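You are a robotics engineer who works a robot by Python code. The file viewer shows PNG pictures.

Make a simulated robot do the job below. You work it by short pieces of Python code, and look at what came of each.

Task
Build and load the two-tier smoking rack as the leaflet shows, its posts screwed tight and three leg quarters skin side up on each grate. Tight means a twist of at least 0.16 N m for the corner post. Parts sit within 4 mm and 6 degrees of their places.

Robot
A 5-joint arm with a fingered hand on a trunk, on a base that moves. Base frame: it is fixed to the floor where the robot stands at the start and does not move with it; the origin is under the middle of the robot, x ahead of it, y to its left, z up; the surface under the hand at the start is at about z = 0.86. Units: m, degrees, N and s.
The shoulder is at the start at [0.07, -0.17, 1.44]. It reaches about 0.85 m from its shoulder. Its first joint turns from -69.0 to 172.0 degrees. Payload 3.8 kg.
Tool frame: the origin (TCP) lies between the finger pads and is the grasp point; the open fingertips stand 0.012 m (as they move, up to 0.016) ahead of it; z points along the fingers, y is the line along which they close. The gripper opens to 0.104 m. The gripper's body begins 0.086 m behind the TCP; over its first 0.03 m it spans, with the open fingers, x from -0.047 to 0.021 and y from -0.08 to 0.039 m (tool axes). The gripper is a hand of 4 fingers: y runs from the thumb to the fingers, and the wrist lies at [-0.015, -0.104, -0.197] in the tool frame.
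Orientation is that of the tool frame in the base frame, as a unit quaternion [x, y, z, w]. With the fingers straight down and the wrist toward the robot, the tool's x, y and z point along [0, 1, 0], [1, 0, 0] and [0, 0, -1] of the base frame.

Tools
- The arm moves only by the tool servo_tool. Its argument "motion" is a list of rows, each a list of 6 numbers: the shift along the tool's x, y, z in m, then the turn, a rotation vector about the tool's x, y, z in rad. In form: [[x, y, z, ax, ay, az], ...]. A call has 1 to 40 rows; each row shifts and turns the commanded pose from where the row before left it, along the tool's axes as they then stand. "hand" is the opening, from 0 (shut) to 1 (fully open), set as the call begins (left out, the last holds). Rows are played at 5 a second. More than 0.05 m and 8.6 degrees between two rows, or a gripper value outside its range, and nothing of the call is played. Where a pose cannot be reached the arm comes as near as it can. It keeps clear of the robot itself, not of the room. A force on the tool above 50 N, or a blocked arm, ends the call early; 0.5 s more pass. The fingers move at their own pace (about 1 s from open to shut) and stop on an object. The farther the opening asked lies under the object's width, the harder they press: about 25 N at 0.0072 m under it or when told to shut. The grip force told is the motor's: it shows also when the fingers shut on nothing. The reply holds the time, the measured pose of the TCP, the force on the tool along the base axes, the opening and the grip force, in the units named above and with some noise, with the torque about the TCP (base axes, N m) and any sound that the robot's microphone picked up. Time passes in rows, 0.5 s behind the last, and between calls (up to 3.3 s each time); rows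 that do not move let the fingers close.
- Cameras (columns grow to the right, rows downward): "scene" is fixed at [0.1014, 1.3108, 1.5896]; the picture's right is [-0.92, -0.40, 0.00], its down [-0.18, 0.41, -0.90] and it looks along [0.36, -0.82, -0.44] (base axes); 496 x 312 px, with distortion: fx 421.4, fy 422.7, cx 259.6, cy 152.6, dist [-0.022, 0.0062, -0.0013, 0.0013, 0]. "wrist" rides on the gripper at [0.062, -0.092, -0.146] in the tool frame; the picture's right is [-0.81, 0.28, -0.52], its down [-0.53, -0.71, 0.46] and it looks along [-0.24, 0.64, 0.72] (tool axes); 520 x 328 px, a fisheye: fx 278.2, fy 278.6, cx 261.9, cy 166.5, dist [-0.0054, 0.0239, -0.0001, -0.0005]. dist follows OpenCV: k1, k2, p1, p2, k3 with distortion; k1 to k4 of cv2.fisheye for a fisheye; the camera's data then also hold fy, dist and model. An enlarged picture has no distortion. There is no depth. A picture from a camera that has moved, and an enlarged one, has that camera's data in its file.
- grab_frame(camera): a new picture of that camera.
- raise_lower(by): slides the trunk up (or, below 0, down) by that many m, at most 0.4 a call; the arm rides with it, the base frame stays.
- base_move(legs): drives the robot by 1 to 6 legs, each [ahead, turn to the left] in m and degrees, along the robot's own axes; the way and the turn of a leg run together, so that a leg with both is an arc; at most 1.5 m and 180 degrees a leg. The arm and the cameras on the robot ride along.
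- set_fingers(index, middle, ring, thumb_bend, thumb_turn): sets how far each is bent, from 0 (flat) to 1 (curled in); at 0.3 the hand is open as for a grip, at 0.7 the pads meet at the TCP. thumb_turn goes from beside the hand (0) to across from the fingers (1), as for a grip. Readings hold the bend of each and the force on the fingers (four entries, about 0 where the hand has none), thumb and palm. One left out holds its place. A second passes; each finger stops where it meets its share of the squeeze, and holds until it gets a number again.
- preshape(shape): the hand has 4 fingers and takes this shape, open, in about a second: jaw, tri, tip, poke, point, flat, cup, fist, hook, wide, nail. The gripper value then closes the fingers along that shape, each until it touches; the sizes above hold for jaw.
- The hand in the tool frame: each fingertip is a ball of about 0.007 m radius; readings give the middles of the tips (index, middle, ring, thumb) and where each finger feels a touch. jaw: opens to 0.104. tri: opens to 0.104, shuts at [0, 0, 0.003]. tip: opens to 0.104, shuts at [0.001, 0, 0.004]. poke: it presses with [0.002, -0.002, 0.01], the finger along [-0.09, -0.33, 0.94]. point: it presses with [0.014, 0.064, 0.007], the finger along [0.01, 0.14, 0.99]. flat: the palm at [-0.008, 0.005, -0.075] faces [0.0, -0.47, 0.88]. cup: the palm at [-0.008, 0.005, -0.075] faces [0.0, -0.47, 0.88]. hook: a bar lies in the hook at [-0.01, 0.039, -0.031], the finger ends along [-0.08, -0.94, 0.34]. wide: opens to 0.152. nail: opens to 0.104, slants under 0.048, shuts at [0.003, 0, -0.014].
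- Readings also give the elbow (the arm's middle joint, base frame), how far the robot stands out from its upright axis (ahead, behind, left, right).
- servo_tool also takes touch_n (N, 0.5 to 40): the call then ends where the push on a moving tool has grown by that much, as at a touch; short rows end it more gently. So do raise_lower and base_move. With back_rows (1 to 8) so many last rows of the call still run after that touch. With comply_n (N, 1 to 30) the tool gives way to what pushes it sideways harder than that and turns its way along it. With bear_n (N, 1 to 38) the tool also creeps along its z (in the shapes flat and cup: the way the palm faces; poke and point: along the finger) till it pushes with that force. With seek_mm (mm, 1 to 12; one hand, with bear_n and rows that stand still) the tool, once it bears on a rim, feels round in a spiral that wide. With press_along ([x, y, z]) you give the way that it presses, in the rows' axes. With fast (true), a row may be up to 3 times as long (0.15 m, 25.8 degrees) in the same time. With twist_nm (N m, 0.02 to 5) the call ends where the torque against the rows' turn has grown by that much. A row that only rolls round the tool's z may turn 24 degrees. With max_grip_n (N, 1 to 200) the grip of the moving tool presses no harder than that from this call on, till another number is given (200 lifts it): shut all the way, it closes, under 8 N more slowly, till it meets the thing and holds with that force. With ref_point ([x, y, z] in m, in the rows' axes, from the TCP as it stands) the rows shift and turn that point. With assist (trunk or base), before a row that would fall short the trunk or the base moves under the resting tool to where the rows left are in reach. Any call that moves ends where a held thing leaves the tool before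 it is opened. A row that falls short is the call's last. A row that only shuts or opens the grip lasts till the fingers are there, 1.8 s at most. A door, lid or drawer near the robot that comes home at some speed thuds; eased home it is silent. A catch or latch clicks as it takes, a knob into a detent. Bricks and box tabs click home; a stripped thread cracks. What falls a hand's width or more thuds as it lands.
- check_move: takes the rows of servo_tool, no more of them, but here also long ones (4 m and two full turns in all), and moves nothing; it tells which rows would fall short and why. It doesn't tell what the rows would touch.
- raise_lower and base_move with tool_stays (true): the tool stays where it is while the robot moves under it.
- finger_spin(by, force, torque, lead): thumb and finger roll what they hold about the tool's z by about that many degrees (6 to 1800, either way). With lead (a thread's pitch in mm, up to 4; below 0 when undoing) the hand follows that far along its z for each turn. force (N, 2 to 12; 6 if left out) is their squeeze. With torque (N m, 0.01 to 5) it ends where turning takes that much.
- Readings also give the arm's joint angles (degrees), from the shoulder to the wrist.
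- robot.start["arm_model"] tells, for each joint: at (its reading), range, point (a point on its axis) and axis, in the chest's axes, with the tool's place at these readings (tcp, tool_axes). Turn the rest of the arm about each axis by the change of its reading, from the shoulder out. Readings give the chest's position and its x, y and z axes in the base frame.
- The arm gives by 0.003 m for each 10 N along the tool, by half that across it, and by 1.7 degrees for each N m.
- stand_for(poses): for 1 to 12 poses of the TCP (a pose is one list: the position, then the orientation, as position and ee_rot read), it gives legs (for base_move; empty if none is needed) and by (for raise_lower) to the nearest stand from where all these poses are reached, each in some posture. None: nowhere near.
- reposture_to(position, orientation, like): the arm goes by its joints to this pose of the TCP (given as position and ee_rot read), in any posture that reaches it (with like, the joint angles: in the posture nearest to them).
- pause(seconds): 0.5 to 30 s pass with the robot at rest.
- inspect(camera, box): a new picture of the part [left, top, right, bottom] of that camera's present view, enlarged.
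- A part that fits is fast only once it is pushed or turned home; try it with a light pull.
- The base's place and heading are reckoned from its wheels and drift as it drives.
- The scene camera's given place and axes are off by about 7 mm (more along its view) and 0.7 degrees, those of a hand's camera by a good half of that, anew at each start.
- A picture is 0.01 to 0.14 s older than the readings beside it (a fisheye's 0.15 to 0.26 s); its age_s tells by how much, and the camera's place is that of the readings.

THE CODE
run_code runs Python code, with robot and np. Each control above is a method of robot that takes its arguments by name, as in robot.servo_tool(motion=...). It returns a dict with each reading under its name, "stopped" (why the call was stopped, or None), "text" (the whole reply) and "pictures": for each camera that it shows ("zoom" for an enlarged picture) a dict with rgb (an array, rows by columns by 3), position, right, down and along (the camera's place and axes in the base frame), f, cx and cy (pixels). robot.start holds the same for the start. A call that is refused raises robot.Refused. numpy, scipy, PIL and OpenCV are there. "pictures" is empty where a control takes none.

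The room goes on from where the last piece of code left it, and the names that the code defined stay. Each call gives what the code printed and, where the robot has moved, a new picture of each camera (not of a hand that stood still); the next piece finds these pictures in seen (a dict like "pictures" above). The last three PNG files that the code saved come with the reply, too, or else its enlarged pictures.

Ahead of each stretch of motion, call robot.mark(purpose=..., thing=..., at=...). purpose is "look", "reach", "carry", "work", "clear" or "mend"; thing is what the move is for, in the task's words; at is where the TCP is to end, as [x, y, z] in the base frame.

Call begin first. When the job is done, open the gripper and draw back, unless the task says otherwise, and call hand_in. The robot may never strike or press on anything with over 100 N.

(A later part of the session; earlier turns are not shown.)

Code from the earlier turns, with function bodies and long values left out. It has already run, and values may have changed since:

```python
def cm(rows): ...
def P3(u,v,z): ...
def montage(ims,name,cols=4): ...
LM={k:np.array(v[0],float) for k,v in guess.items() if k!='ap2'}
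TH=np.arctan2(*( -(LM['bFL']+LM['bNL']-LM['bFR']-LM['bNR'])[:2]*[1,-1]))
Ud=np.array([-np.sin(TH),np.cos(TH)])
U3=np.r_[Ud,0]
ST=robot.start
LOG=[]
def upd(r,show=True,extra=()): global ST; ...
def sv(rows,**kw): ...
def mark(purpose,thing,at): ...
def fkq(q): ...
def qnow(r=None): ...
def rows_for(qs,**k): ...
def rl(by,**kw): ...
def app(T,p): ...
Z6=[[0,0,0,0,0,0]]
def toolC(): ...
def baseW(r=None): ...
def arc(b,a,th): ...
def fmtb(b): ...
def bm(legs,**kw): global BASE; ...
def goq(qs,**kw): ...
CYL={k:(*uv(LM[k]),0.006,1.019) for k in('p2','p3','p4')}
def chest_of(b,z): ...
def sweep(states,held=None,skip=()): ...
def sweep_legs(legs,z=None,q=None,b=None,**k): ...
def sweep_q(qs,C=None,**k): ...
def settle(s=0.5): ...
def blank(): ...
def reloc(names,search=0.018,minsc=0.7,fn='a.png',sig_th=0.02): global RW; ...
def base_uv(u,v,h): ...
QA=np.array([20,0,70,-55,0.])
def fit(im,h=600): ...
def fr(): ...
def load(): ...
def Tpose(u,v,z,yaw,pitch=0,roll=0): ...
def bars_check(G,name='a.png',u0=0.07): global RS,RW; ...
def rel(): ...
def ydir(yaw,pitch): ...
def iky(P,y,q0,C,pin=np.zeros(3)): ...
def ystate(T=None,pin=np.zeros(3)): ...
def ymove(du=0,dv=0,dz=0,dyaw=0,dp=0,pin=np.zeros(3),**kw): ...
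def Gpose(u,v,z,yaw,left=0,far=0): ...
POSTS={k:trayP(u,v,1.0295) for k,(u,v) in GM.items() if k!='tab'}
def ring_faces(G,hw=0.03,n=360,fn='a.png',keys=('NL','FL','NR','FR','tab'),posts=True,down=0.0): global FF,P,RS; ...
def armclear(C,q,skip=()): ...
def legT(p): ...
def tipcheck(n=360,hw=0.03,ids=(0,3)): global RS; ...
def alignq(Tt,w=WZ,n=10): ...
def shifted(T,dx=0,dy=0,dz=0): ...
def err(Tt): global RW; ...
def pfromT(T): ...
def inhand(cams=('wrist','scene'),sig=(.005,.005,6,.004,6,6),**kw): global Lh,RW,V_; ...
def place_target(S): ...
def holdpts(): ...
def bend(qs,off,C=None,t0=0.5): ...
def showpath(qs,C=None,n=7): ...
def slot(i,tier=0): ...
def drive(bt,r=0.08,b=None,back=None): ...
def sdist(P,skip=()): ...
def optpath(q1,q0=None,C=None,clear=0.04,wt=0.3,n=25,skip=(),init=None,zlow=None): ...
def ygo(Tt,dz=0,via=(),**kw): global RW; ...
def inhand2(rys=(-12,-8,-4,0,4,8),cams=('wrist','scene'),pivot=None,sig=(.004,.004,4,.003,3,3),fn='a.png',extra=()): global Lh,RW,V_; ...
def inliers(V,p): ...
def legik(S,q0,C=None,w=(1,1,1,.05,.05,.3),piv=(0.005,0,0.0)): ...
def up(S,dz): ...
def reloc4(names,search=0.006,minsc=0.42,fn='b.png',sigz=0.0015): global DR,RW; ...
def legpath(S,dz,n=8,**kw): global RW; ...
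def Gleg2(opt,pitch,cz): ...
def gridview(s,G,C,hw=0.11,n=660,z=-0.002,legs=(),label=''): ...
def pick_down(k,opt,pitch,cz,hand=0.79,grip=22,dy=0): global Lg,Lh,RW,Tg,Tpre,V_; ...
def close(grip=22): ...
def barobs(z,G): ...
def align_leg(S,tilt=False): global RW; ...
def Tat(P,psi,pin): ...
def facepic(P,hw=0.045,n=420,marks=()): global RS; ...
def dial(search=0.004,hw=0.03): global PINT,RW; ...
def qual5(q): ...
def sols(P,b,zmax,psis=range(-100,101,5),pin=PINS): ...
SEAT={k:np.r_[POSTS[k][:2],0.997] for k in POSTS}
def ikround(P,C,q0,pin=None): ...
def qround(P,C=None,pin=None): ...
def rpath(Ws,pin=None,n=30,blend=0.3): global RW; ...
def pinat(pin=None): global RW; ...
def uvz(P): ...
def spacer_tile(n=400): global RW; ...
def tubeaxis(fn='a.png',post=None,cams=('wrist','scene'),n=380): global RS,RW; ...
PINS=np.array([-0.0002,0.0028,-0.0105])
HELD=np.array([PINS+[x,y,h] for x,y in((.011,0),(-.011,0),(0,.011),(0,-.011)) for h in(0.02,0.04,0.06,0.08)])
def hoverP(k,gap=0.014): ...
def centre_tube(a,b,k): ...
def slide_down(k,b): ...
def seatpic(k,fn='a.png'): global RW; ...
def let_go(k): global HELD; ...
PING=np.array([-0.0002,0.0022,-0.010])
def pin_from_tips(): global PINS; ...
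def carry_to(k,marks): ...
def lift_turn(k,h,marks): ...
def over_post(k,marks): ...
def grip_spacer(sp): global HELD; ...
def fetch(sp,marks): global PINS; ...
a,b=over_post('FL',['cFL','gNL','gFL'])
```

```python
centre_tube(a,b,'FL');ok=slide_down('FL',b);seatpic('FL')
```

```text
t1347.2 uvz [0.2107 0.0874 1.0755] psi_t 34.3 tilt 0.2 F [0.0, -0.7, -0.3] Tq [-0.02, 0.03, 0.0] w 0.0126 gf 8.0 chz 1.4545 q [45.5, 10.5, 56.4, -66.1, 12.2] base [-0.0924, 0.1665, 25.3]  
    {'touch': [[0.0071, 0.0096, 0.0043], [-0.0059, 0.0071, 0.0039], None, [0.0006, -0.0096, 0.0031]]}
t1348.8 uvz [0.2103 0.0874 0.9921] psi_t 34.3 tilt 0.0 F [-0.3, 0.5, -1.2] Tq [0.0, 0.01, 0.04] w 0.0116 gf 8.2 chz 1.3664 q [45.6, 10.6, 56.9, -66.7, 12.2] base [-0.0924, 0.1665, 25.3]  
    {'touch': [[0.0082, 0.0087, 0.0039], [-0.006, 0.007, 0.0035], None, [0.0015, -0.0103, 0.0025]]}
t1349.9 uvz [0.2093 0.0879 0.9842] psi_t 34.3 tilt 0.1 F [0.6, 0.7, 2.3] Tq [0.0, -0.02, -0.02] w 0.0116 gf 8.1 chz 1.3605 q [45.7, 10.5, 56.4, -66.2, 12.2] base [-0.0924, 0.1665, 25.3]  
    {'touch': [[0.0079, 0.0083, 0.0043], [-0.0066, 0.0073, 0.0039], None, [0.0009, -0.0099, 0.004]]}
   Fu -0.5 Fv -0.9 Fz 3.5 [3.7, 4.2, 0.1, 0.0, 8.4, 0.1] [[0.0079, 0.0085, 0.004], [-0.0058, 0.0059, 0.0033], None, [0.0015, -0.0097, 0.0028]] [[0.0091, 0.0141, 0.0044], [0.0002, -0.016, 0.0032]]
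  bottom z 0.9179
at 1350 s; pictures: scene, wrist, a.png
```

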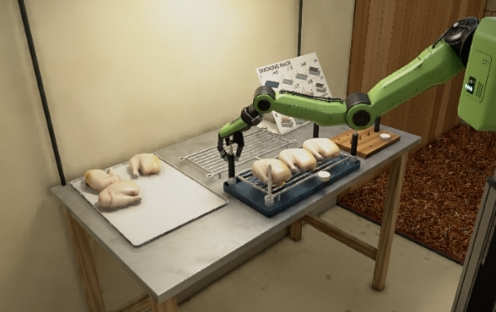

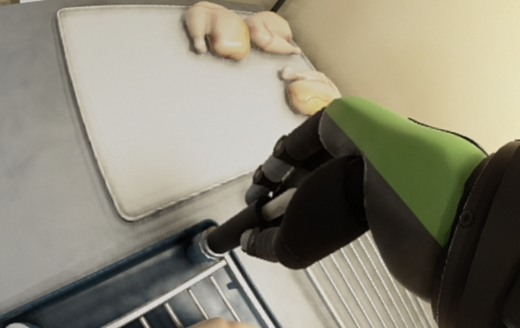

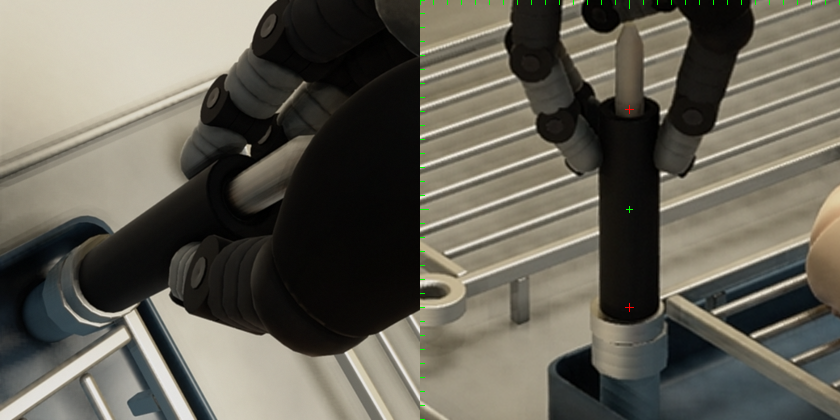

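```python
let_go('FL');PINS=PING.copy();mark('reach','spacer',LM['sp4']-[0,0,0.01]);L=[[0,12-np.degrees(baseW()[2]-TH)]];b_=arc(baseW(),*L[0])
Pc=app(np.linalg.inv(chest_of(b_,0)),LM['sp4']+0.03*U3);Pw=app(chest_of(baseW(),0),Pc);Pw[2]=1.105;qs=rpath([Pw]);assert sweep_q(qs)>0.02;goq(qs)
assert sweep([(chest_of(arc(baseW(),0,L[0][1]*t),ST['chest position'][2]),qnow()) for t in np.linspace(0,1,40)])>0.02
bm(L);settle(0.5);reloc(['sp4','th2','sNR','sFR'],search=0.022,minsc=0.55,fn=None)
fetch('sp4',['sp4','th2','sNR','sFR']);lift_turn('NL',52,['thL','sFL','gNL','gFL','Tab2','cNL']);a,b=over_post('NL',['cNL','sFL'])
```

```text
t1352.2 uvz [0.2105 0.0897 0.9832] psi_t 34.3 tilt 0.1 F [0.2, -0.7, -0.2] Tq [-0.02, -0.01, -0.01] w 0.0431 gf 0.0 chz 1.3591 q [45.7, 10.5, 56.3, -66.3, 12.2] base [-0.0924, 0.1665, 25.3]  
    {'mean force': [-0.25, 0.05, 0.77], "joints allow a turn about the tool's z of": [0.0, 0.0]}
t1354.4 uvz [0.2117 0.0889 1.1084] psi_t 34.3 tilt 0.1 F [0.2, 0.7, -0.8] Tq [0.02, -0.03, 0.0] w 0.0432 gf 0.0 chz 1.4852 q [45.8, 10.5, 56.1, -66.2, 12.2] base [-0.0924, 0.1665, 25.3]  
  clearance [('hand', 'PFL', 0.064), ('hand', 'SFL', 0.098), ('hand', 'leg1', 0.109), ('hand', 'leg2', 0.109)]
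t1356.9 uvz [-0.0396  0.079   1.0944] psi_t -8.7 tilt 0.3 F [0.2, 0.3, 0.0] Tq [0.03, -0.01, 0.02] w 0.0432 gf 0.0 chz 1.4852 q [14.9, 31.8, 97.1, -92.3, 57.6] base [-0.0924, 0.1665, 25.3]  
    {"joints allow a turn about the tool's z of": [0.0, 0.0]}
  clearance [('hand', 'PFR', 0.053), ('hand', 'SFR', 0.087), ('hand', 'PNR', 0.107), ('hand', 'leg2', 0.109)]
t1359.3 uvz [-0.4922  0.0129  1.0963] psi_t -48.9 tilt 0.1 F [-0.4, -0.5, -1.2] Tq [0.0, 0.02, 0.03] w 0.0432 gf 0.0 chz 1.4852 q [15.1, 31.7, 97.0, -92.4, 57.4] base [-0.0922, 0.1703, -15.3]  
uv [-0.1765 -0.5751] head_t 11.6
  using ['sp4', 'th2']
reloc shift mm [-4.  -2.9] deg 0.28 res mm [-0.2  0.1  0.2 -0.1]
  clearance [('hand', 'sp4', 0.027), ('hand', 'th2', 0.093), ('arm', 'sp4', 0.1), ('hand', 'board', 0.108)]
t1361.6 uvz [-0.5204  0.0138  1.0021] psi_t -43.0 tilt 0.2 F [-0.2, -1.1, 0.1] Tq [0.02, 0.01, 0.04] w 0.0432 gf 0.1 chz 1.4852 q [11.5, 30.1, 81.9, -71.6, 54.6] base [-0.0922, 0.1703, -15.3]  
    {'mean force': [0.34, 0.08, 0.33], "joints allow a turn about the tool's z of": [0.0, 0.0]}
  reloc4 ['sp4'] uvz mm [-0.9  0.4 -0.4] deg -0.00 res [0.] bars [0, 0] rms 0.00 DRz 0.0000
t1362.8 uvz [-0.5183  0.0172  0.9537] psi_t -37.4 tilt 0.2 F [-0.8, -0.2, -0.2] Tq [0.0, 0.01, 0.02] w 0.0432 gf 0.0 chz 1.4852 q [11.5, 27.9, 72.5, -59.5, 49.5] base [-0.0922, 0.1703, -15.3]  
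    {"joints allow a turn about the tool's z of": [0.0, 0.0]}
[ 1.4  0.8 -0.4]
t1365.1 uvz [-0.5185  0.017   0.9542] psi_t -37.4 tilt 0.1 F [-0.2, -0.7, 0.1] Tq [-0.01, -0.02, 0.0] w 0.0118 gf 5.8 chz 1.4852 q [11.4, 27.9, 72.6, -59.5, 49.6] base [-0.0922, 0.1703, -15.3]  
    {'mean force': [0.07, -0.1, 0.31], 'touch': [[0.0056, 0.01, 0.004], [-0.0058, 0.0085, 0.0035], None, [0.0009, -0.0099, 0.0033]], "joints allow a turn about the tool's z of": [0.0, 0.0]}
   Fu -0.1 Fv 0.1 Fz 0.3 [2.6, 4.2, 0.1, 0.1, 5.7, 0.0] [[0.0056, 0.01, 0.004], [-0.0058, 0.0085, 0.0035], None, [0.0009, -0.0099, 0.0033]] [[0.0083, 0.0138, 0.0041], [0.0, -0.0163, 0.0034]]
  pin [ -0.2  -0.6 -10.5]
every row is in reach
fingerti
t1367.1 uvz [-0.4887  0.0146  1.1334] psi_t -48.8 tilt 0.1 F [-0.3, -0.3, 0.2] Tq [0.01, -0.03, 0.0] w 0.0133 gf 6.0 chz 1.4848 q [19.0, 31.7, 100.2, -99.2, 55.5] base [-0.0922, 0.1703, -15.3]  
    {'touch': [[0.0045, 0.0086, 0.0041], [-0.0062, 0.0084, 0.004], None, [-0.0001, -0.0101, 0.0034]], "joints allow a turn about the tool's z of": [0.0, 0.0]}
  clearance [('held', 'PFR', 0.033), ('held', 'SFR', 0.067), ('held', 'leg1', 0.089), ('held', 'leg2', 0.089)]
t1369.5 uvz [-0.0378  0.0724  1.1339] psi_t -9.0 tilt 0.2 F [-0.3, 0.0, -0.9] Tq [-0.01, 0.01, 0.01] w 0.0133 gf 5.6 chz 1.4861 q [18.9, 31.7, 100.2, -98.9, 55.8] base [-0.0908, 0.1701, 24.8]  
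    {'touch': [[0.0047, 0.0097, 0.0038], [-0.0064, 0.0077, 0.003], None, [0.0001, -0.01, 0.0032]]}
uv [-0.185  -0.5793] head_t 51.8
  using ['gNL', 'gFL', 'Tab2']
reloc shift mm [6. 8.] deg -0.01 res mm [-0.  -0.1 -0.   0.   0.   0.1]
  clearance [('held', 'PNL', 0.013), ('hand', 'PNL', 0.071), ('held', 'leg0', 0.073), ('held', 'leg1', 0.086)]
every row is in reach
fingerti
t1373.2 uvz [ 0.2128 -0.0879  1.1112] psi_t 53.7 tilt 0.0 F [-0.3, -0.1, -0.8] Tq [-0.03, -0.03, -0.02] w 0.0132 gf 5.3 chz 1.4857 q [25.5, -1.1, 94.8, -83.3, -1.9] base [-0.0908, 0.1701, 24.8]  
    {'mean force': [0.03, 0.43, -0.47], 'touch': [[0.0049, 0.0101, 0.0043], [-0.0059, 0.0075, 0.0038], None, [-0.0005, -0.0106, 0.003]], "joints allow a turn about the tool's z of": [0.0, 0.0]}
  reloc4 ['cNL'] uvz mm [-2.2  1.7  0. ] deg 0.00 res [0.] bars [0, 0] rms 0.00 DRz 0.0000
   wrist 13 end   scene 13 end  top [ 0.2109 -0.0848  1.1214] bottom [ 0.2092 -0.0857  1.0414] tool mm [-0.5  2.2 -0.7  0.4  1.3]
   post - bottom mm [ 2.8 -3.6] gap 0.0119
at 1373 s; pictures: scene, wrist, b.png, a.png
```

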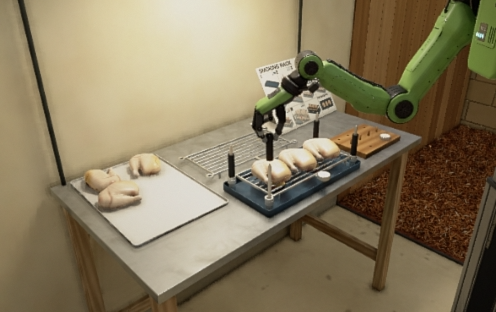

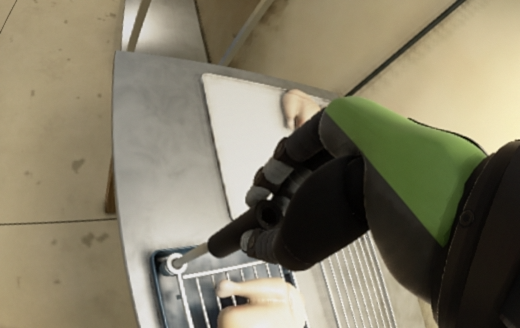

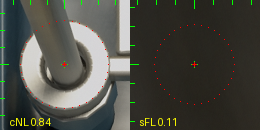

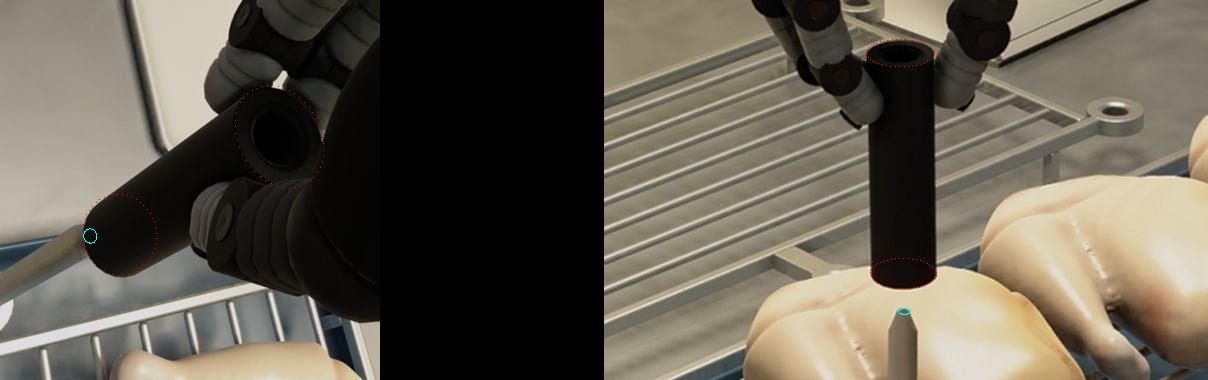

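```python
centre_tube(a,b,'NL');reloc4(['cNL'],sigz=0.001,fn=None);a,b=tubeaxis(post='NL',fn='b.png')
if np.linalg.norm((POSTS['NL']-b)[:2])<0.003: ok=slide_down('NL',b);seatpic('NL')
```

```text
t1373.8 uvz [ 0.2117 -0.0908  1.1111] psi_t 54.2 tilt 0.1 F [0.5, -0.7, -0.4] Tq [0.02, -0.01, 0.0] w 0.0132 gf 5.3 chz 1.4857 q [25.3, -1.6, 95.1, -83.4, -2.4] base [-0.0908, 0.1701, 24.8]  
    {'touch': [[0.0054, 0.0084, 0.0045], [-0.0059, 0.0086, 0.0045], None, [0.0006, -0.0099, 0.0022]], "joints allow a turn about the tool's z of": [0.0, 0.0]}
  reloc4 ['cNL'] uvz mm [-1.8  1.5  0. ] deg -0.00 res [0.] bars [0, 0] rms 0.00 DRz 0.0000
   wrist 13 end   scene 13 end  top [ 0.2104 -0.0881  1.1207] bottom [ 0.2101 -0.0884  1.0407] tool mm [-0.3  0.3 -0.2 -0.2  0.8]
   post - bottom mm [ 1.9 -0.9] gap 0.0112
t1376.2 uvz [ 0.211  -0.0878  1.0814] psi_t 54.2 tilt 0.1 F [1.0, 0.2, -0.2] Tq [0.01, 0.04, 0.0] w 0.0132 gf 5.7 chz 1.4553 q [25.4, -1.6, 94.9, -83.3, -2.3] base [-0.0908, 0.1701, 24.8]  
    {'touch': [[0.0047, 0.0093, 0.0048], [-0.0062, 0.008, 0.0043], None, [-0.0003, -0.0095, 0.0031]]}
t1377.8 uvz [ 0.2104 -0.0893  0.9966] psi_t 54.2 tilt 0.1 F [0.5, 0.1, -0.2] Tq [-0.02, 0.03, 0.0] w 0.0132 gf 5.3 chz 1.368 q [25.4, -1.6, 95.1, -83.4, -2.3] base [-0.0908, 0.1701, 24.8]  
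    {'touch': [[0.0055, 0.0095, 0.0041], [-0.0055, 0.0083, 0.0034], None, [-0.0001, -0.0099, 0.0031]]}
t1379.3 uvz [ 0.2097 -0.0888  0.9872] psi_t 54.2 tilt 0.1 F [0.3, -1.0, 4.1] Tq [-0.03, 0.04, 0.03] w 0.0134 gf 7.8 chz 1.3587 q [25.3, -1.6, 95.2, -83.3, -2.3] base [-0.0908, 0.1701, 24.8]  
    {'touch': [[0.0053, 0.0087, 0.0034], [-0.0065, 0.0083, 0.0042], None, [0.0012, -0.011, 0.0034]]}
   Fu -0.6 Fv 0.2 Fz 3.9 [2.9, 4.6, 0.0, 0.0, 7.8, 0.1] [[0.005, 0.0094, 0.0039], [-0.006, 0.0078, 0.0036], None, [0.0002, -0.0104, 0.0037]] [[0.0093, 0.0133, 0.0044], [0.0, -0.0163, 0.0034]]
  bottom z 0.9169
at 1380 s; pictures: scene, wrist, b.png, a.png
```

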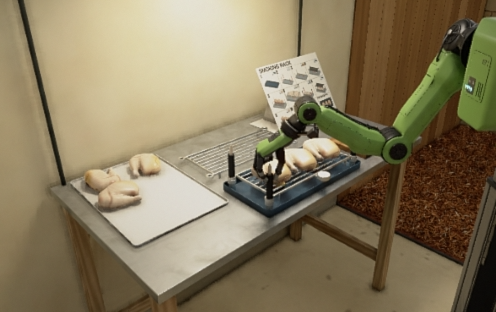

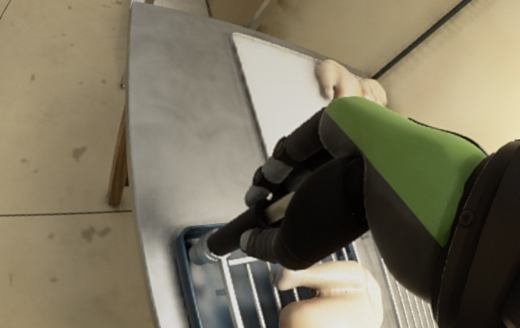

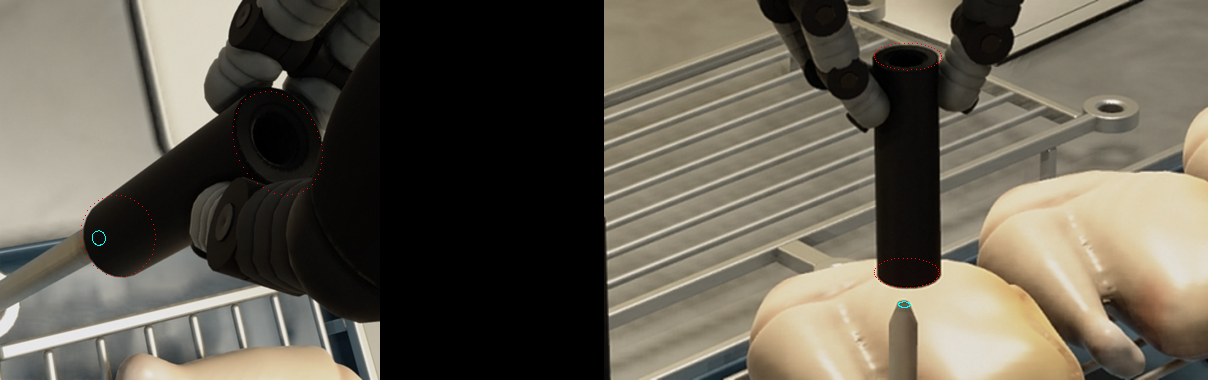

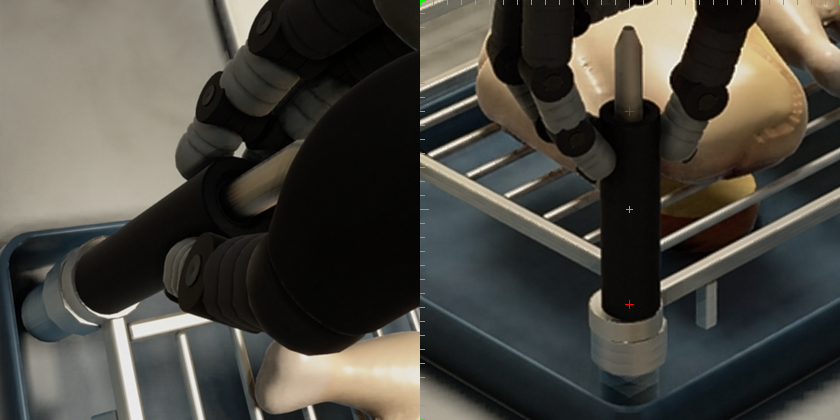

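```python
let_go('NL')
idx=[i for i,l in enumerate(LOG) if 985<l['clock']<1085]
for i in idx:
    l=LOG[i];print('%.1f'%l['clock'],'z%.4f'%l['position'][2],l['shape'],'w',l['width'],'Fz',l['force'][2],'b',l['bend'],'ff',[l['finger forces'][j] for j in(0,1,2,4)],'ring',l['fingertips'][2],'t',[None if t is None else [round(t[1]*1e3),round(t[2]*1e3)] for t in (l.get('touch') or [])])
```

```text
.0, 1.0, 0.57, 1.0] ff [9.6, 0.0, 0.0, 8.4] ring [-0.0251, -0.0032, -0.0644] t [[23, -12], None, None, [-26, -14]]
1022.4 z0.9005 tip w 0.0339 Fz -3.5 b [0.59, 0.98, 0.99, 0.56, 1.0] ff [5.3, 0.0, 0.0, 3.2] ring [-0.0254, -0.0055, -0.0616] t [[23, 0], None, None, [-26, -14]]
1023.3 z0.9007 tip w 0.0352 Fz -2.1 b [0.57, 0.96, 0.97, 0.56, 1.0] ff [1.8, 0.0, 0.0, 4.2] ring [-0.0252, -0.007, -0.059] t [[24, -1], None, None, [-26, -10]]
1024.9 z0.9068 tip w 0.037 Fz -4.9 b [0.54, 0.95, 0.96, 0.55, 1.0] ff [3.9, 0.1, 0.0, 3.3] ring [-0.0261, -0.007, -0.0575] t [[23, -1], None, None, [-26, -4]]
1026.4 z0.9116 tip w 0.0471 Fz -0.8 b [0.5, 0.94, 0.96, 0.51, 1.0] ff [0.0, 0.1, 0.1, 1.1] ring [-0.0261, -0.007, -0.0575] t [None, None, None, [-40, -2]]
1028.2 z0.9320 tip w 0.0477 Fz 0.3 b [0.52, 0.93, 0.95, 0.52, 1.0] ff [0.0, 0.0, 0.0, 0.1] ring [-0.0247, -0.0067, -0.0556] t []
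1028.7 z0.9319 tip w 0.0477 Fz -0.1 b [0.52, 0.93, 0.95, 0.52, 1.0] ff [0.0, 0.0, 0.1, 0.1] ring [-0.0247, -0.0067, -0.0556] t []
1030.7 z0.9227 tip w 0.0477 Fz -0.3 b [0.52, 0.93, 0.95, 0.52, 1.0] ff [0.1, 0.1, 0.0, 0.1] ring [-0.0247, -0.0067, -0.0556] t []
1031.2 z0.9230 tip w 0.0477 Fz -0.2 b [0.52, 0.93, 0.95, 0.52, 1.0] ff [0.0, 0.0, 0.0, 0.0] ring [-0.0247, -0.0067, -0.0556] t []
1032.9 z0.9058 tip w 0.0478 Fz -0.3 b [0.52, 0.93, 0.95, 0.52, 1.0] ff [0.2, 0.0, 0.0, 0.4] ring [-0.0247, -0.0067, -0.0556] t [None, None, None, [-24, 3]]
1035.4 z0.9018 tip w 0.0402 Fz -0.9 b [0.55, 0.98, 1.0, 0.54, 1.0] ff [3.0, 0.0, 0.1, 4.3] ring [-0.0241, -0.007, -0.0619] t [[23, -3], None, None, [-24, -2]]
1035.9 z0.9019 tip w 0.0402 Fz 0.1 b [0.55, 0.98, 1.0, 0.54, 1.0] ff [3.3, 0.1, 0.1, 4.1] ring [-0.0241, -0.007, -0.0619] t [[24, -2], None, None, [-24, -3]]
1037.3 z0.9005 tip w 0.0365 Fz -2.0 b [0.57, 1.0, 1.0, 0.55, 1.0] ff [12.5, 0.1, 0.0, 12.9] ring [-0.0251, -0.0033, -0.0649] t [[24, -6], None, None, [-24, -3]]
1038.2 z0.9005 tip w 0.0326 Fz -3.0 b [0.61, 1.0, 1.0, 0.57, 1.0] ff [23.1, 0.0, 0.0, 22.4] ring [-0.0251, -0.0033, -0.0649] t [[24, -12], None, None, [-23, -8]]
1038.7 z0.9005 tip w 0.032 Fz -3.2 b [0.61, 1.0, 1.0, 0.57, 1.0] ff [23.1, 0.0, 0.0, 22.5] ring [-0.0251, -0.0033, -0.0649] t [[25, -11], None, None, [-23, -9]]
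1040.7 z0.9103 tip w 0.032 Fz -8.7 b [0.61, 1.0, 1.0, 0.57, 1.0] ff [22.8, 0.1, 0.0, 22.8] ring [-0.0251, -0.0033, -0.0649] t [[26, -11], None, None, [-23, -8]]
1041.2 z0.9101 tip w 0.032 Fz -10.1 b [0.61, 1.0, 1.0, 0.57, 1.0] ff [22.9, 0.0, 0.1, 22.8] ring [-0.0251, -0.0033, -0.0649] t [[25, -11], None, None, [-23, -8]]
1042.8 z0.9028 tip w 0.0323 Fz -9.1 b [0.61, 1.0, 1.0, 0.57, 1.0] ff [23.2, 0.1, 0.0, 23.2] ring [-0.0251, -0.0033, -0.0649] t [[25, -11], None, None, [-24, -9]]
1043.3 z0.9027 tip w 0.032 Fz -9.4 b [0.61, 1.0, 1.0, 0.57, 1.0] ff [24.2, 0.0, 0.0, 24.3] ring [-0.0251, -0.0033, -0.0649] t [[26, -11], None, None, [-22, -8]]
1043.8 z0.9027 tip w 0.032 Fz -9.5 b [0.61, 1.0, 1.0, 0.57, 1.0] ff [24.3, 0.1, 0.0, 24.4] ring [-0.0251, -0.0033, -0.0649] t [[26, -11], None, None, [-23, -8]]
1044.3 z0.9028 tip w 0.032 Fz -9.0 b [0.61, 1.0, 1.0, 0.57, 1.0] ff [24.3, 0.0, 0.0, 24.3] ring [-0.0251, -0.0033, -0.0649] t [[26, -11], None, None, [-22, -9]]
1044.9 z0.9028 tip w 0.032 Fz -9.0 b [0.61, 1.0, 1.0, 0.57, 1.0] ff [24.3, 0.0, 0.0, 24.3] ring [-0.0251, -0.0033, -0.0649] t [[26, -11], None, None, [-22, -8]]
1045.4 z0.9028 tip w 0.032 Fz -8.9 b [0.61, 1.0, 1.0, 0.57, 1.0] ff [24.3, 0.0, 0.0, 24.4] ring [-0.0251, -0.0033, -0.0649] t [[26, -11], None, None, [-22, -8]]
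1046.2 z0.9027 fingers w 0.0276 Fz -9.9 b [0.61, 1.0, 0.97, 0.57, 1.0] ff [24.3, 0.0, 0.0, 24.3] ring [-0.0257, -0.009, -0.0576] t [[27, -11], None, None, [-22, -8]]
1046.7 z0.9028 fingers w 0.0276 Fz -9.7 b [0.61, 1.0, 0.96, 0.57, 1.0] ff [24.3, 0.0, 0.0, 24.4] ring [-0.0248, -0.0102, -0.057] t [[26, -11], None, None, [-22, -8]]
1047.6 z0.9027 fingers w 0.0276 Fz -8.6 b [0.61, 1.0, 0.91, 0.57, 1.0] ff [24.3, 0.0, 0.1, 24.3] ring [-0.0249, -0.0118, -0.0472] t [[26, -10], None, None, [-22, -7]]
1048.1 z0.9028 fingers w 0.0276 Fz -9.9 b [0.61, 1.0, 0.9, 0.57, 1.0] ff [24.4, 0.0, 0.0, 24.3] ring [-0.0252, -0.0122, -0.0459] t [[26, -10], None, None, [-22, -7]]
1049.0 z0.9027 fingers w 0.0276 Fz -9.5 b [0.61, 1.0, 0.85, 0.57, 1.0] ff [24.4, 0.0, 0.1, 24.4] ring [-0.0244, -0.0101, -0.0334] t [[27, -11], None, None, [-22, -9]]
1049.5 z0.9027 fingers w 0.0276 Fz -9.9 b [0.61, 1.0, 0.84, 0.57, 1.0] ff [24.3, 0.0, 0.1, 24.5] ring [-0.0249, -0.01, -0.0321] t [[26, -10], None, None, [-21, -8]]
1051.5 z0.9116 fingers w 0.0276 Fz -8.9 b [0.61, 1.0, 0.84, 0.57, 1.0] ff [24.3, 0.0, 0.3, 24.4] ring [-0.0249, -0.01, -0.0321] t [[26, -12], None, None, [-23, -8]]
1052.9 z0.9110 fingers w 0.0284 Fz -8.3 b [0.6, 1.0, 0.8, 0.57, 1.0] ff [21.6, 0.1, 9.5, 22.7] ring [-0.0238, -0.0094, -0.0208] t [[25, -10], None, [3, -14], [-22, -8]]
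1056.0 z0.9333 fingers w 0.0281 Fz -8.6 b [0.6, 1.0, 0.77, 0.58, 1.0] ff [21.9, 0.0, 4.4, 20.3] ring [-0.0261, -0.0071, -0.0145] t [[26, -10], None, [2, -9], [-22, -8]]
1057.0 z0.9335 fingers w 0.0281 Fz -8.2 b [0.6, 1.0, 0.77, 0.58, 1.0] ff [21.8, 0.0, 4.3, 20.2] ring [-0.0261, -0.0071, -0.0145] t [[26, -10], None, [2, -9], [-22, -7]]
1058.3 z0.9327 fingers w 0.0301 Fz -9.4 b [0.54, 1.0, 0.78, 0.6, 1.0] ff [14.0, 0.0, 0.5, 16.3] ring [-0.0254, -0.0093, -0.015] t [[30, -10], None, [-12, -9], [-17, -8]]
1059.8 z0.9327 fingers w 0.0301 Fz -8.6 b [0.54, 1.0, 0.79, 0.6, 1.0] ff [12.2, 0.0, 0.1, 16.3] ring [-0.0253, -0.0099, -0.0175] t [[31, -10], None, None, [-17, -9]]
1061.2 z0.9338 fingers w 0.0301 Fz -8.8 b [0.54, 1.0, 0.81, 0.6, 1.0] ff [12.3, 0.0, 0.0, 15.9] ring [-0.0243, -0.0133, -0.022] t [[31, -10], None, None, [-17, -9]]
1061.9 z0.9339 fingers w 0.0301 Fz -9.1 b [0.54, 1.0, 0.81, 0.6, 1.0] ff [12.3, 0.1, 0.0, 16.0] ring [-0.0243, -0.0133, -0.022] t [[31, -10], None, None, [-18, -9]]
1062.6 z0.9338 fingers w 0.0301 Fz -9.0 b [0.54, 1.0, 0.81, 0.6, 1.0] ff [12.3, 0.0, 0.0, 15.7] ring [-0.0243, -0.0133, -0.022] t [[31, -10], None, None, [-17, -9]]
1063.3 z0.9338 fingers w 0.0301 Fz -10.1 b [0.54, 1.0, 0.81, 0.6, 1.0] ff [12.3, 0.1, 0.0, 16.0] ring [-0.0243, -0.0133, -0.022] t [[31, -10], None, None, [-18, -9]]
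1064.8 z0.9338 fingers w 0.0301 Fz -9.8 b [0.54, 1.0, 0.81, 0.6, 1.0] ff [12.3, 0.0, 0.1, 15.9] ring [-0.0243, -0.0133, -0.022] t [[31, -10], None, None, [-16, -9]]
1066.3 z0.9338 fingers w 0.0301 Fz -8.2 b [0.54, 1.0, 0.81, 0.6, 1.0] ff [12.4, 0.0, 0.0, 15.8] ring [-0.0243, -0.0133, -0.022] t [[31, -10], None, None, [-18, -9]]
1067.8 z0.9338 fingers w 0.0301 Fz -9.4 b [0.54, 1.0, 0.81, 0.6, 1.0] ff [12.4, 0.1, 0.1, 15.9] ring [-0.0243, -0.0133, -0.022] t [[31, -10], None, None, [-17, -9]]
1068.7 z0.9338 fingers w 0.0301 Fz -9.2 b [0.54, 1.0, 0.82, 0.6, 1.0] ff [12.4, 0.1, 0.0, 15.9] ring [-0.0233, -0.0141, -0.0237] t [[31, -10], None, None, [-17, -9]]
1071.3 z1.0984 fingers w 0.0301 Fz -9.0 b [0.54, 1.0, 0.82, 0.6, 1.0] ff [12.3, 0.1, 0.0, 16.0] ring [-0.0233, -0.0141, -0.0237] t [[31, -10], None, None, [-18, -9]]
1072.3 z1.0988 fingers w 0.0301 Fz -9.4 b [0.54, 1.0, 0.82, 0.6, 1.0] ff [12.2, 0.0, 0.0, 16.1] ring [-0.0233, -0.0141, -0.0237] t [[31, -10], None, None, [-17, -9]]
1073.2 z1.0988 fingers w 0.0301 Fz -10.0 b [0.54, 1.0, 0.84, 0.6, 1.0] ff [12.4, 0.0, 0.0, 16.0] ring [-0.024, -0.0152, -0.0287] t [[32, -10], None, None, [-17, -8]]
1078.7 z1.0637 fingers w 0.0301 Fz -9.3 b [0.54, 1.0, 0.84, 0.6, 1.0] ff [12.3, 0.0, 0.0, 15.8] ring [-0.024, -0.0152, -0.0287] t [[31, -9], None, None, [-16, -9]]
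1080.2 z1.0638 fingers w 0.0301 Fz -9.2 b [0.54, 1.0, 0.84, 0.6, 1.0] ff [12.4, 0.0, 0.0, 15.7] ring [-0.024, -0.0152, -0.0287] t [[31, -10], None, None, [-17, -9]]
1083.7 z1.0183 fingers w 0.0301 Fz -9.6 b [0.54, 1.0, 0.84, 0.6, 1.0] ff [12.3, 0.0, 0.0, 15.7] ring [-0.024, -0.0152, -0.0287] t [[32, -10], None, None, [-17, -9]]
1084.2 z1.0182 fingers w 0.0301 Fz -8.9 b [0.54, 1.0, 0.84, 0.6, 1.0] ff [12.4, 0.1, 0.0, 15.7] ring [-0.024, -0.0152, -0.0287] t [[31, -10], None, None, [-17, -9]]
at 1384 s; pictures: scene, wrist
```

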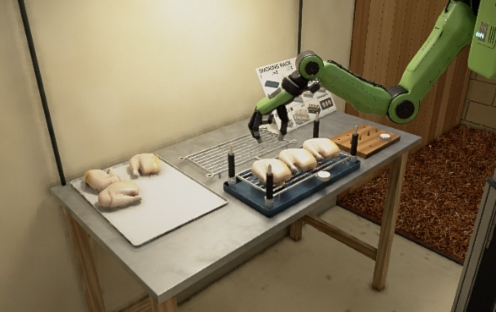

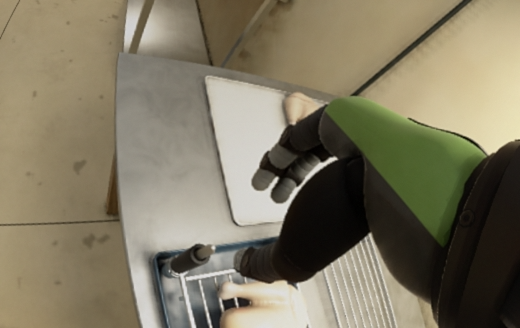

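```python
G2=Gpose(0.0236,0.2690,0.8895,-0.35);bt=base_uv(0.158,-0.405,0.8);L=drive(bt,0.12);b=sweep_legs(L);C=chest_of(bt,1.38)
for nm,w,zc in(('pick',[0.0196,0.269,0.8825,-0.35,0.8],1.38),('place',[-0.001,0.0,0.991,0.34,0.8],1.43),('carry',[-0.001,0.0,1.05,0.34,0.8],1.485),('lift',[0.0196,0.269,1.05,-0.35,0.8],1.485)):
    C=chest_of(bt,zc);q,e=iky(P3(*w[:3]),ydir(*w[3:]),QA,C);print(nm,np.round(q),'roll %.1f'%np.degrees(np.arcsin((C@fkq(q))[2,0])),'clr %.3f'%armclear(C,q))
```

```text
  legs [[0.062, 29.494], [0.181, 0.0], [0.168, -80.429]] -> uv [ 0.158 -0.405] head_t 0.8 base/column clear [0.2031 0.2629]
  clearance [('hand', 'PNL', 0.07), ('hand', 'PFL', 0.07), ('hand', 'SFL', 0.104), ('hand', 'SNL', 0.104)]
pick [ 33.  -0.  56. -51.   2.] roll 1.4 clr 0.055
place [-12.   2. 128. -78.   1.] roll -1.1 clr 0.153
carry [-12.   2. 128. -79.   1.] roll -1.1 clr 0.207
lift [ 33.  -0.  68. -64.   2.] roll 1.4 clr 0.187
at 1384 s; pictures: none, as the robot has not moved
```

```python
mark('reach','second grate',P3(0.0196,0.269,0.8825));upd(robot.preshape(shape='tip'));bm(L);settle(0.5)
o=reloc(['gNL','gFL','Tab2','gNR','sFL'],search=0.025,minsc=0.55,fn=None);reloc4(['gNL','gFL','Tab2','gNR','sFL']);print(fmtb(baseW()),ystate(toolC()))
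```

```text
t1384.8 uvz [ 0.2098 -0.0875  1.1131] psi_t 54.2 tilt 0.3 F [0.1, -0.1, -0.2] Tq [0.0, 0.02, -0.02] w 0.0925 gf 0.1 chz 1.4857 q [25.3, -1.5, 95.1, -83.2, -2.3] base [-0.0908, 0.1701, 24.8]  
t1391.9 uvz [0.0185 0.2045 1.1131] psi_t 3.4 tilt 0.3 F [-0.8, -0.6, -0.6] Tq [-0.01, 0.0, -0.01] w 0.093 gf 0.0 chz 1.4855 q [25.3, -1.6, 95.1, -83.2, -2.4] base [0.2082, 0.3861, -26.2]  
uv [ 0.1509 -0.4017] head_t 0.8
  using ['gNL', 'gFL', 'Tab2']
reloc shift mm [-5.5  1.6] deg -0.78 res mm [-0.1 -0.   0.1  0.   0.   0. ]
  reloc4 ['gNL', 'gFL', 'Tab2'] uvz mm [ 0.  -0.1 -0.1] deg -0.02 res [0.  0.1 0. ] bars [0, 0] rms 0.00 DRz -0.0001
uv [ 0.159 -0.408] head_t 0.0 [0.0183 0.1986 1.1136 2.7626 0.2174]
at 1402 s; pictures: scene, wrist, b.png
```

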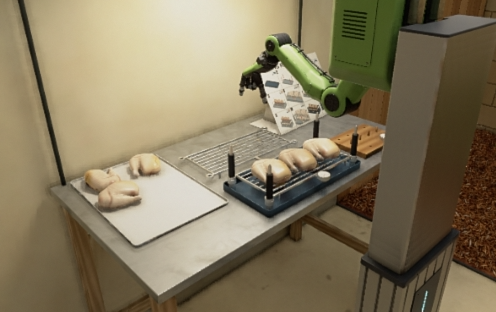

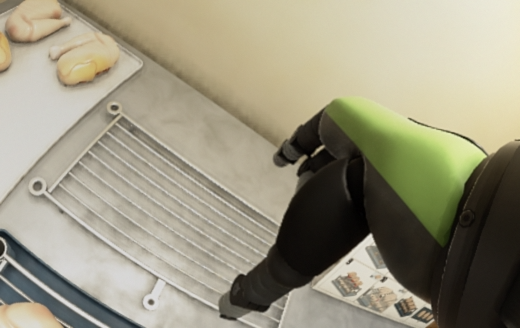

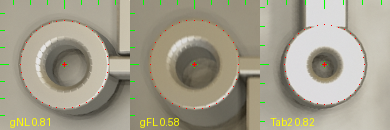

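```python
Tg=Tpose(0.0236-0.0042,0.2690,0.8825,-0.35,0.8)
r=ygo(Tg,dz=0.105+0.03,hand=0.45,max_grip_n=4);rl(-0.105);settle(0.5);reloc4(['gNL','gFL','Tab2'],sigz=0.001);err(Tg);fr();im=bars_check(G2,None)
montage([im.resize((288,480)),facepic(app(toolC(),[0,0,0.01]),hw=0.06,n=480,marks=[app(toolC(),ST['fingertips'][i]) for i in(0,3)])],'a.png')
```

```text
t1406.8 uvz [0.0205 0.2696 1.0162] psi_t -0.3 tilt 2.1 F [0.7, -0.5, 0.0] Tq [0.02, 0.05, -0.04] w 0.0461 gf 0.0 chz 1.4855 q [34.1, -1.3, 60.0, -56.4, 1.3] base [0.2081, 0.3861, -26.1]  
    {"joints allow a turn about the tool's z of": [0.0, 0.0]}
t1408.6 uvz [0.0207 0.2671 0.9115] psi_t -0.3 tilt 2.1 F [-0.1, -0.3, -0.6] Tq [0.04, -0.01, -0.01] w 0.0464 gf 0.0 chz 1.3812 q [34.0, -1.3, 60.1, -56.3, 1.3] base [0.2082, 0.3861, -26.1]  
  reloc4 ['gFL'] uvz mm [1.9 0.6 0.1] deg 0.00 res [0.] bars [0, 0] rms 0.00 DRz 0.0000
  to go uvz mm [ -2.2  -0.5 -29.2] rot(u,v,z) [-0.1 -1.9 -0.2]
   bend [0.52, 0.93, 0.95, 0.53, 1.0] ff [0.1, 0.0, 0.0, 0.0, 0.0, 0.1] 
   tips [[0.0003, 0.0297, 0.004], [-0.0091, -0.0039, -0.0467], [-0.025, -0.0067, -0.056], [0.0001, -0.0314, 0.0031]] 
   touch None
tips in grate frame (v,u,z) mm [array([30.3, -1.5, 18.5]), array([-30.8,  -1.8,  18.7])]
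at 1409 s; pictures: scene, wrist, b.png, a.png
```

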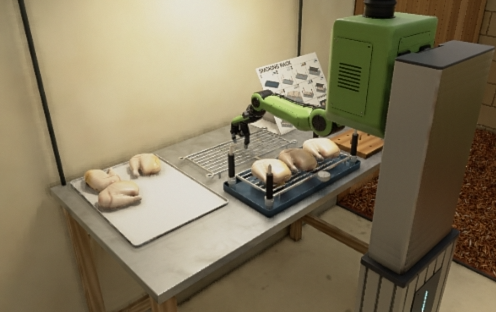

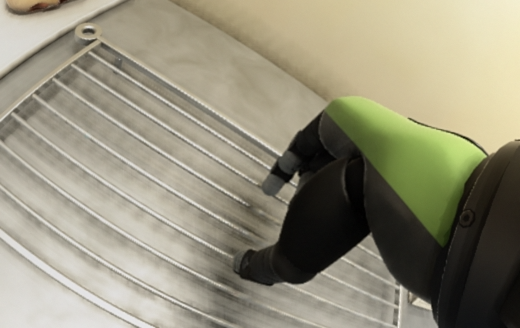

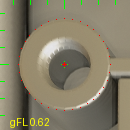

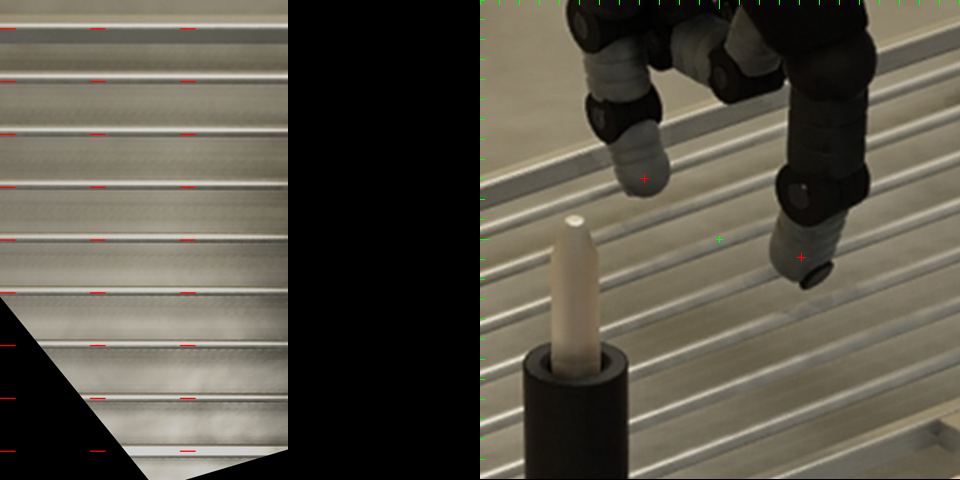

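```python
import inspect,time
err(Tg)
r=ygo(Tg,dz=0.0045,touch_n=4,hand=0.45);print(r['stopped']);settle();err(Tg);rel()
im=bars_check(G2,name=None);montage([fit(np.array(im))]+tipcheck(),'a.png')
```

```text
to go uvz mm [ -2.2  -0.5 -29.2] rot(u,v,z) [-0.1 -1.9 -0.2]
t1410.6 uvz [0.0202 0.2686 0.8866] psi_t -0.3 tilt 1.8 F [-0.5, 0.8, 0.2] Tq [0.01, 0.01, 0.0] w 0.0475 gf 0.1 chz 1.3812 q [34.4, -1.1, 54.4, -51.1, 1.3] base [0.2081, 0.3861, -26.1]  
    {'touch': [None, None, None, [0.0001, -0.0255, 0.0019]], "joints allow a turn about the tool's z of": [0.0, 0.0]}
None
  to go uvz mm [-1.2  1.3 -4.2] rot(u,v,z) [-0.1 -1.8 -0. ]
   Fu -0.6 Fv -0.4 Fz -0.4 [0.0, 0.1, 0.1, 0.1, 0.9, 0.0] [None, None, None, [0.0, -0.0248, 0.0022]] [[0.0003, 0.0297, 0.004], [-0.0004, -0.0321, 0.0021]]
tips in grate frame (v,u,z) mm [array([28.4, -2.6, -6.4]), array([-33.4,  -3.3,  -5.2])]
at 1411 s; pictures: scene, wrist, a.png
```

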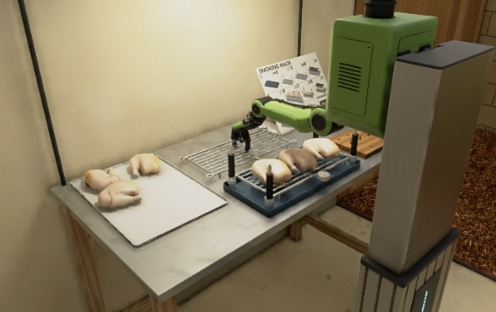

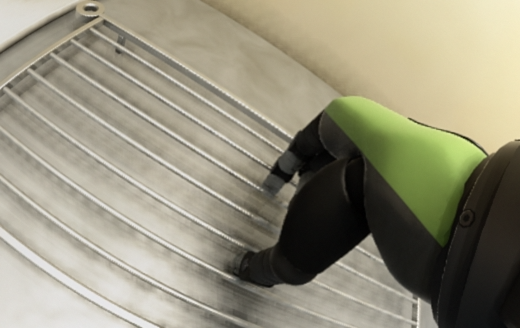

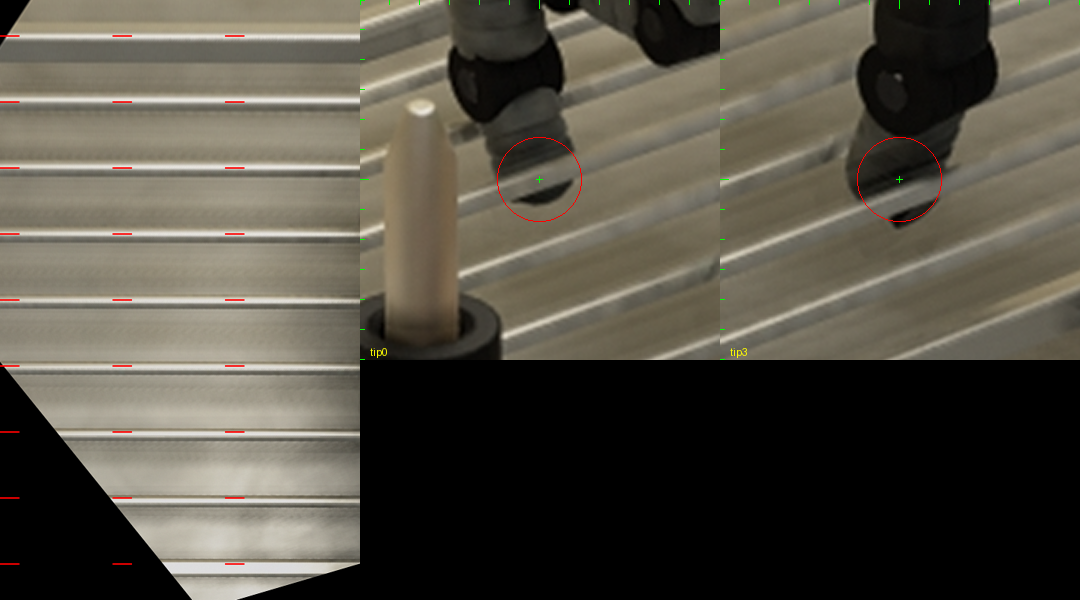

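```python
r=ymove(du=-0.001,dz=-0.0044,hand=0,max_grip_n=4,tail=Z6*5);print(r['stopped']);err(Tg);rel();fr()
blank()
```

```text
t1412.8 uvz [0.0195 0.2687 0.8824] psi_t -0.5 tilt 1.8 F [0.1, 1.5, 0.2] Tq [-0.01, -0.01, 0.01] w 0.0422 gf 3.9 chz 1.3812 q [34.5, -1.0, 53.2, -49.9, 1.3] base [0.2081, 0.3861, -26.1]  
    {'mean force': [-0.92, 0.51, 0.16], 'touch': [[0.0002, 0.0235, -0.0018], None, None, [0.0004, -0.0254, -0.0031]], "joints allow a turn about the tool's z of": [0.0, 0.0]}
None
  to go uvz mm [ 0.8  0.5 -0.8] rot(u,v,z) [-0.  -1.6  0. ]
   Fu 0.1 Fv -1.1 Fz 0.2 [2.6, 0.1, 0.1, 0.1, 4.1, 0.0] [[0.0002, 0.0235, -0.0018], None, None, [0.0004, -0.0254, -0.0031]] [[0.0002, 0.0254, 0.0036], [-0.0001, -0.0296, 0.0028]]
   bend [0.55, 0.98, 1.0, 0.53, 1.0] ff [2.6, 0.1, 0.1, 0.1, 4.1, 0.0] 
   tips [[0.0002, 0.0254, 0.0036], [-0.0091, -0.0043, -0.0545], [-0.0246, -0.0061, -0.0612], [-0.0001, -0.0296, 0.0028]] 
   touch [[0.0002, 0.0235, -0.0018], None, None, [0.0004, -0.0254, -0.0031]]
at 1413 s; pictures: scene, wrist, z.png
```

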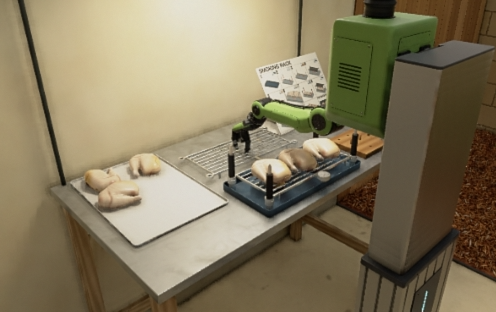

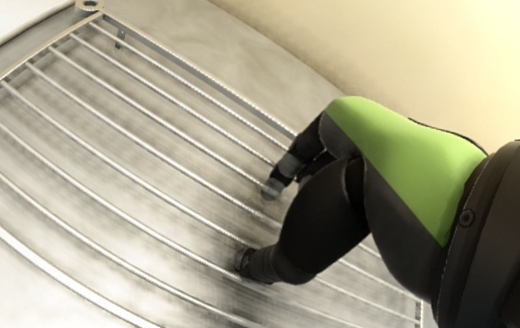

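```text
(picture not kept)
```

```python
r=sv(Z6*4,hand=0,max_grip_n=13);rel();load()
r=sv(Z6*4,hand=0,max_grip_n=22);rel();load();fr()
ring_faces(G2,posts=False)
```

```text
t1414.4 uvz [0.0178 0.2694 0.8818] psi_t -0.6 tilt 1.8 F [-0.3, -0.6, -2.5] Tq [-0.01, -0.02, 0.01] w 0.0376 gf 13.5 chz 1.381 q [34.5, -1.0, 53.5, -50.3, 1.3] base [0.2082, 0.3861, -26.1]  
    {'mean force': [-0.78, 0.78, -0.95], 'touch': [[0.0, 0.0245, -0.0049], None, None, [0.0003, -0.0248, -0.0046]], "joints allow a turn about the tool's z of": [0.0, 0.0]}
   Fu 0.4 Fv -1.0 Fz -0.9 [11.9, 0.0, 0.0, 0.0, 12.4, 0.0] [[0.0, 0.0245, -0.0049], None, None, [0.0003, -0.0248, -0.0046]] [[0.0016, 0.0235, 0.0036], [-0.0008, -0.026, 0.0038]]
   Fz -0.95 Fu 0.36 Fv -1.04  load at u 0.2 v -23.5 mm  Tz 0.01 [11.9, 0.0, 0.0, 0.0, 12.4, 0.0]
t1415.2 uvz [0.0181 0.2693 0.8815] psi_t -0.6 tilt 2.0 F [1.1, -0.1, -2.0] Tq [-0.01, 0.04, -0.01] w 0.0337 gf 22.0 chz 1.3811 q [34.5, -1.0, 53.5, -50.2, 1.3] base [0.2082, 0.3861, -26.1]  
    {'mean force': [0.0, -0.11, -2.47], 'touch': [[0.0022, 0.0252, -0.0108], None, None, [0.0012, -0.0232, -0.0074]], "joints allow a turn about the tool's z of": [0.0, 0.0]}
   Fu -0.1 Fv 0.0 Fz -2.5 [21.7, 0.1, 0.0, 0.0, 21.2, 0.0] [[0.0022, 0.0252, -0.0108], None, None, [0.0012, -0.0232, -0.0074]] [[0.0018, 0.0186, 0.0024], [0.0011, -0.0239, 0.0018]]
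   Fz -2.47 Fu -0.10 Fv 0.05  load at u 10.8 v 12.8 mm  Tz -0.01 [21.7, 0.1, 0.0, 0.0, 21.2, 0.0]
   bend [0.62, 1.0, 1.0, 0.56, 1.0] ff [21.7, 0.1, 0.0, 0.0, 21.2, 0.0] 
   tips [[0.0018, 0.0186, 0.0024], [-0.0079, -0.0029, -0.0583], [-0.0255, -0.0043, -0.0663], [0.0011, -0.0239, 0.0018]] 
   touch [[0.0022, 0.0252, -0.0108], None, None, [0.0012, -0.0232, -0.0074]]
at 1415 s; pictures: scene, wrist, a.png
```

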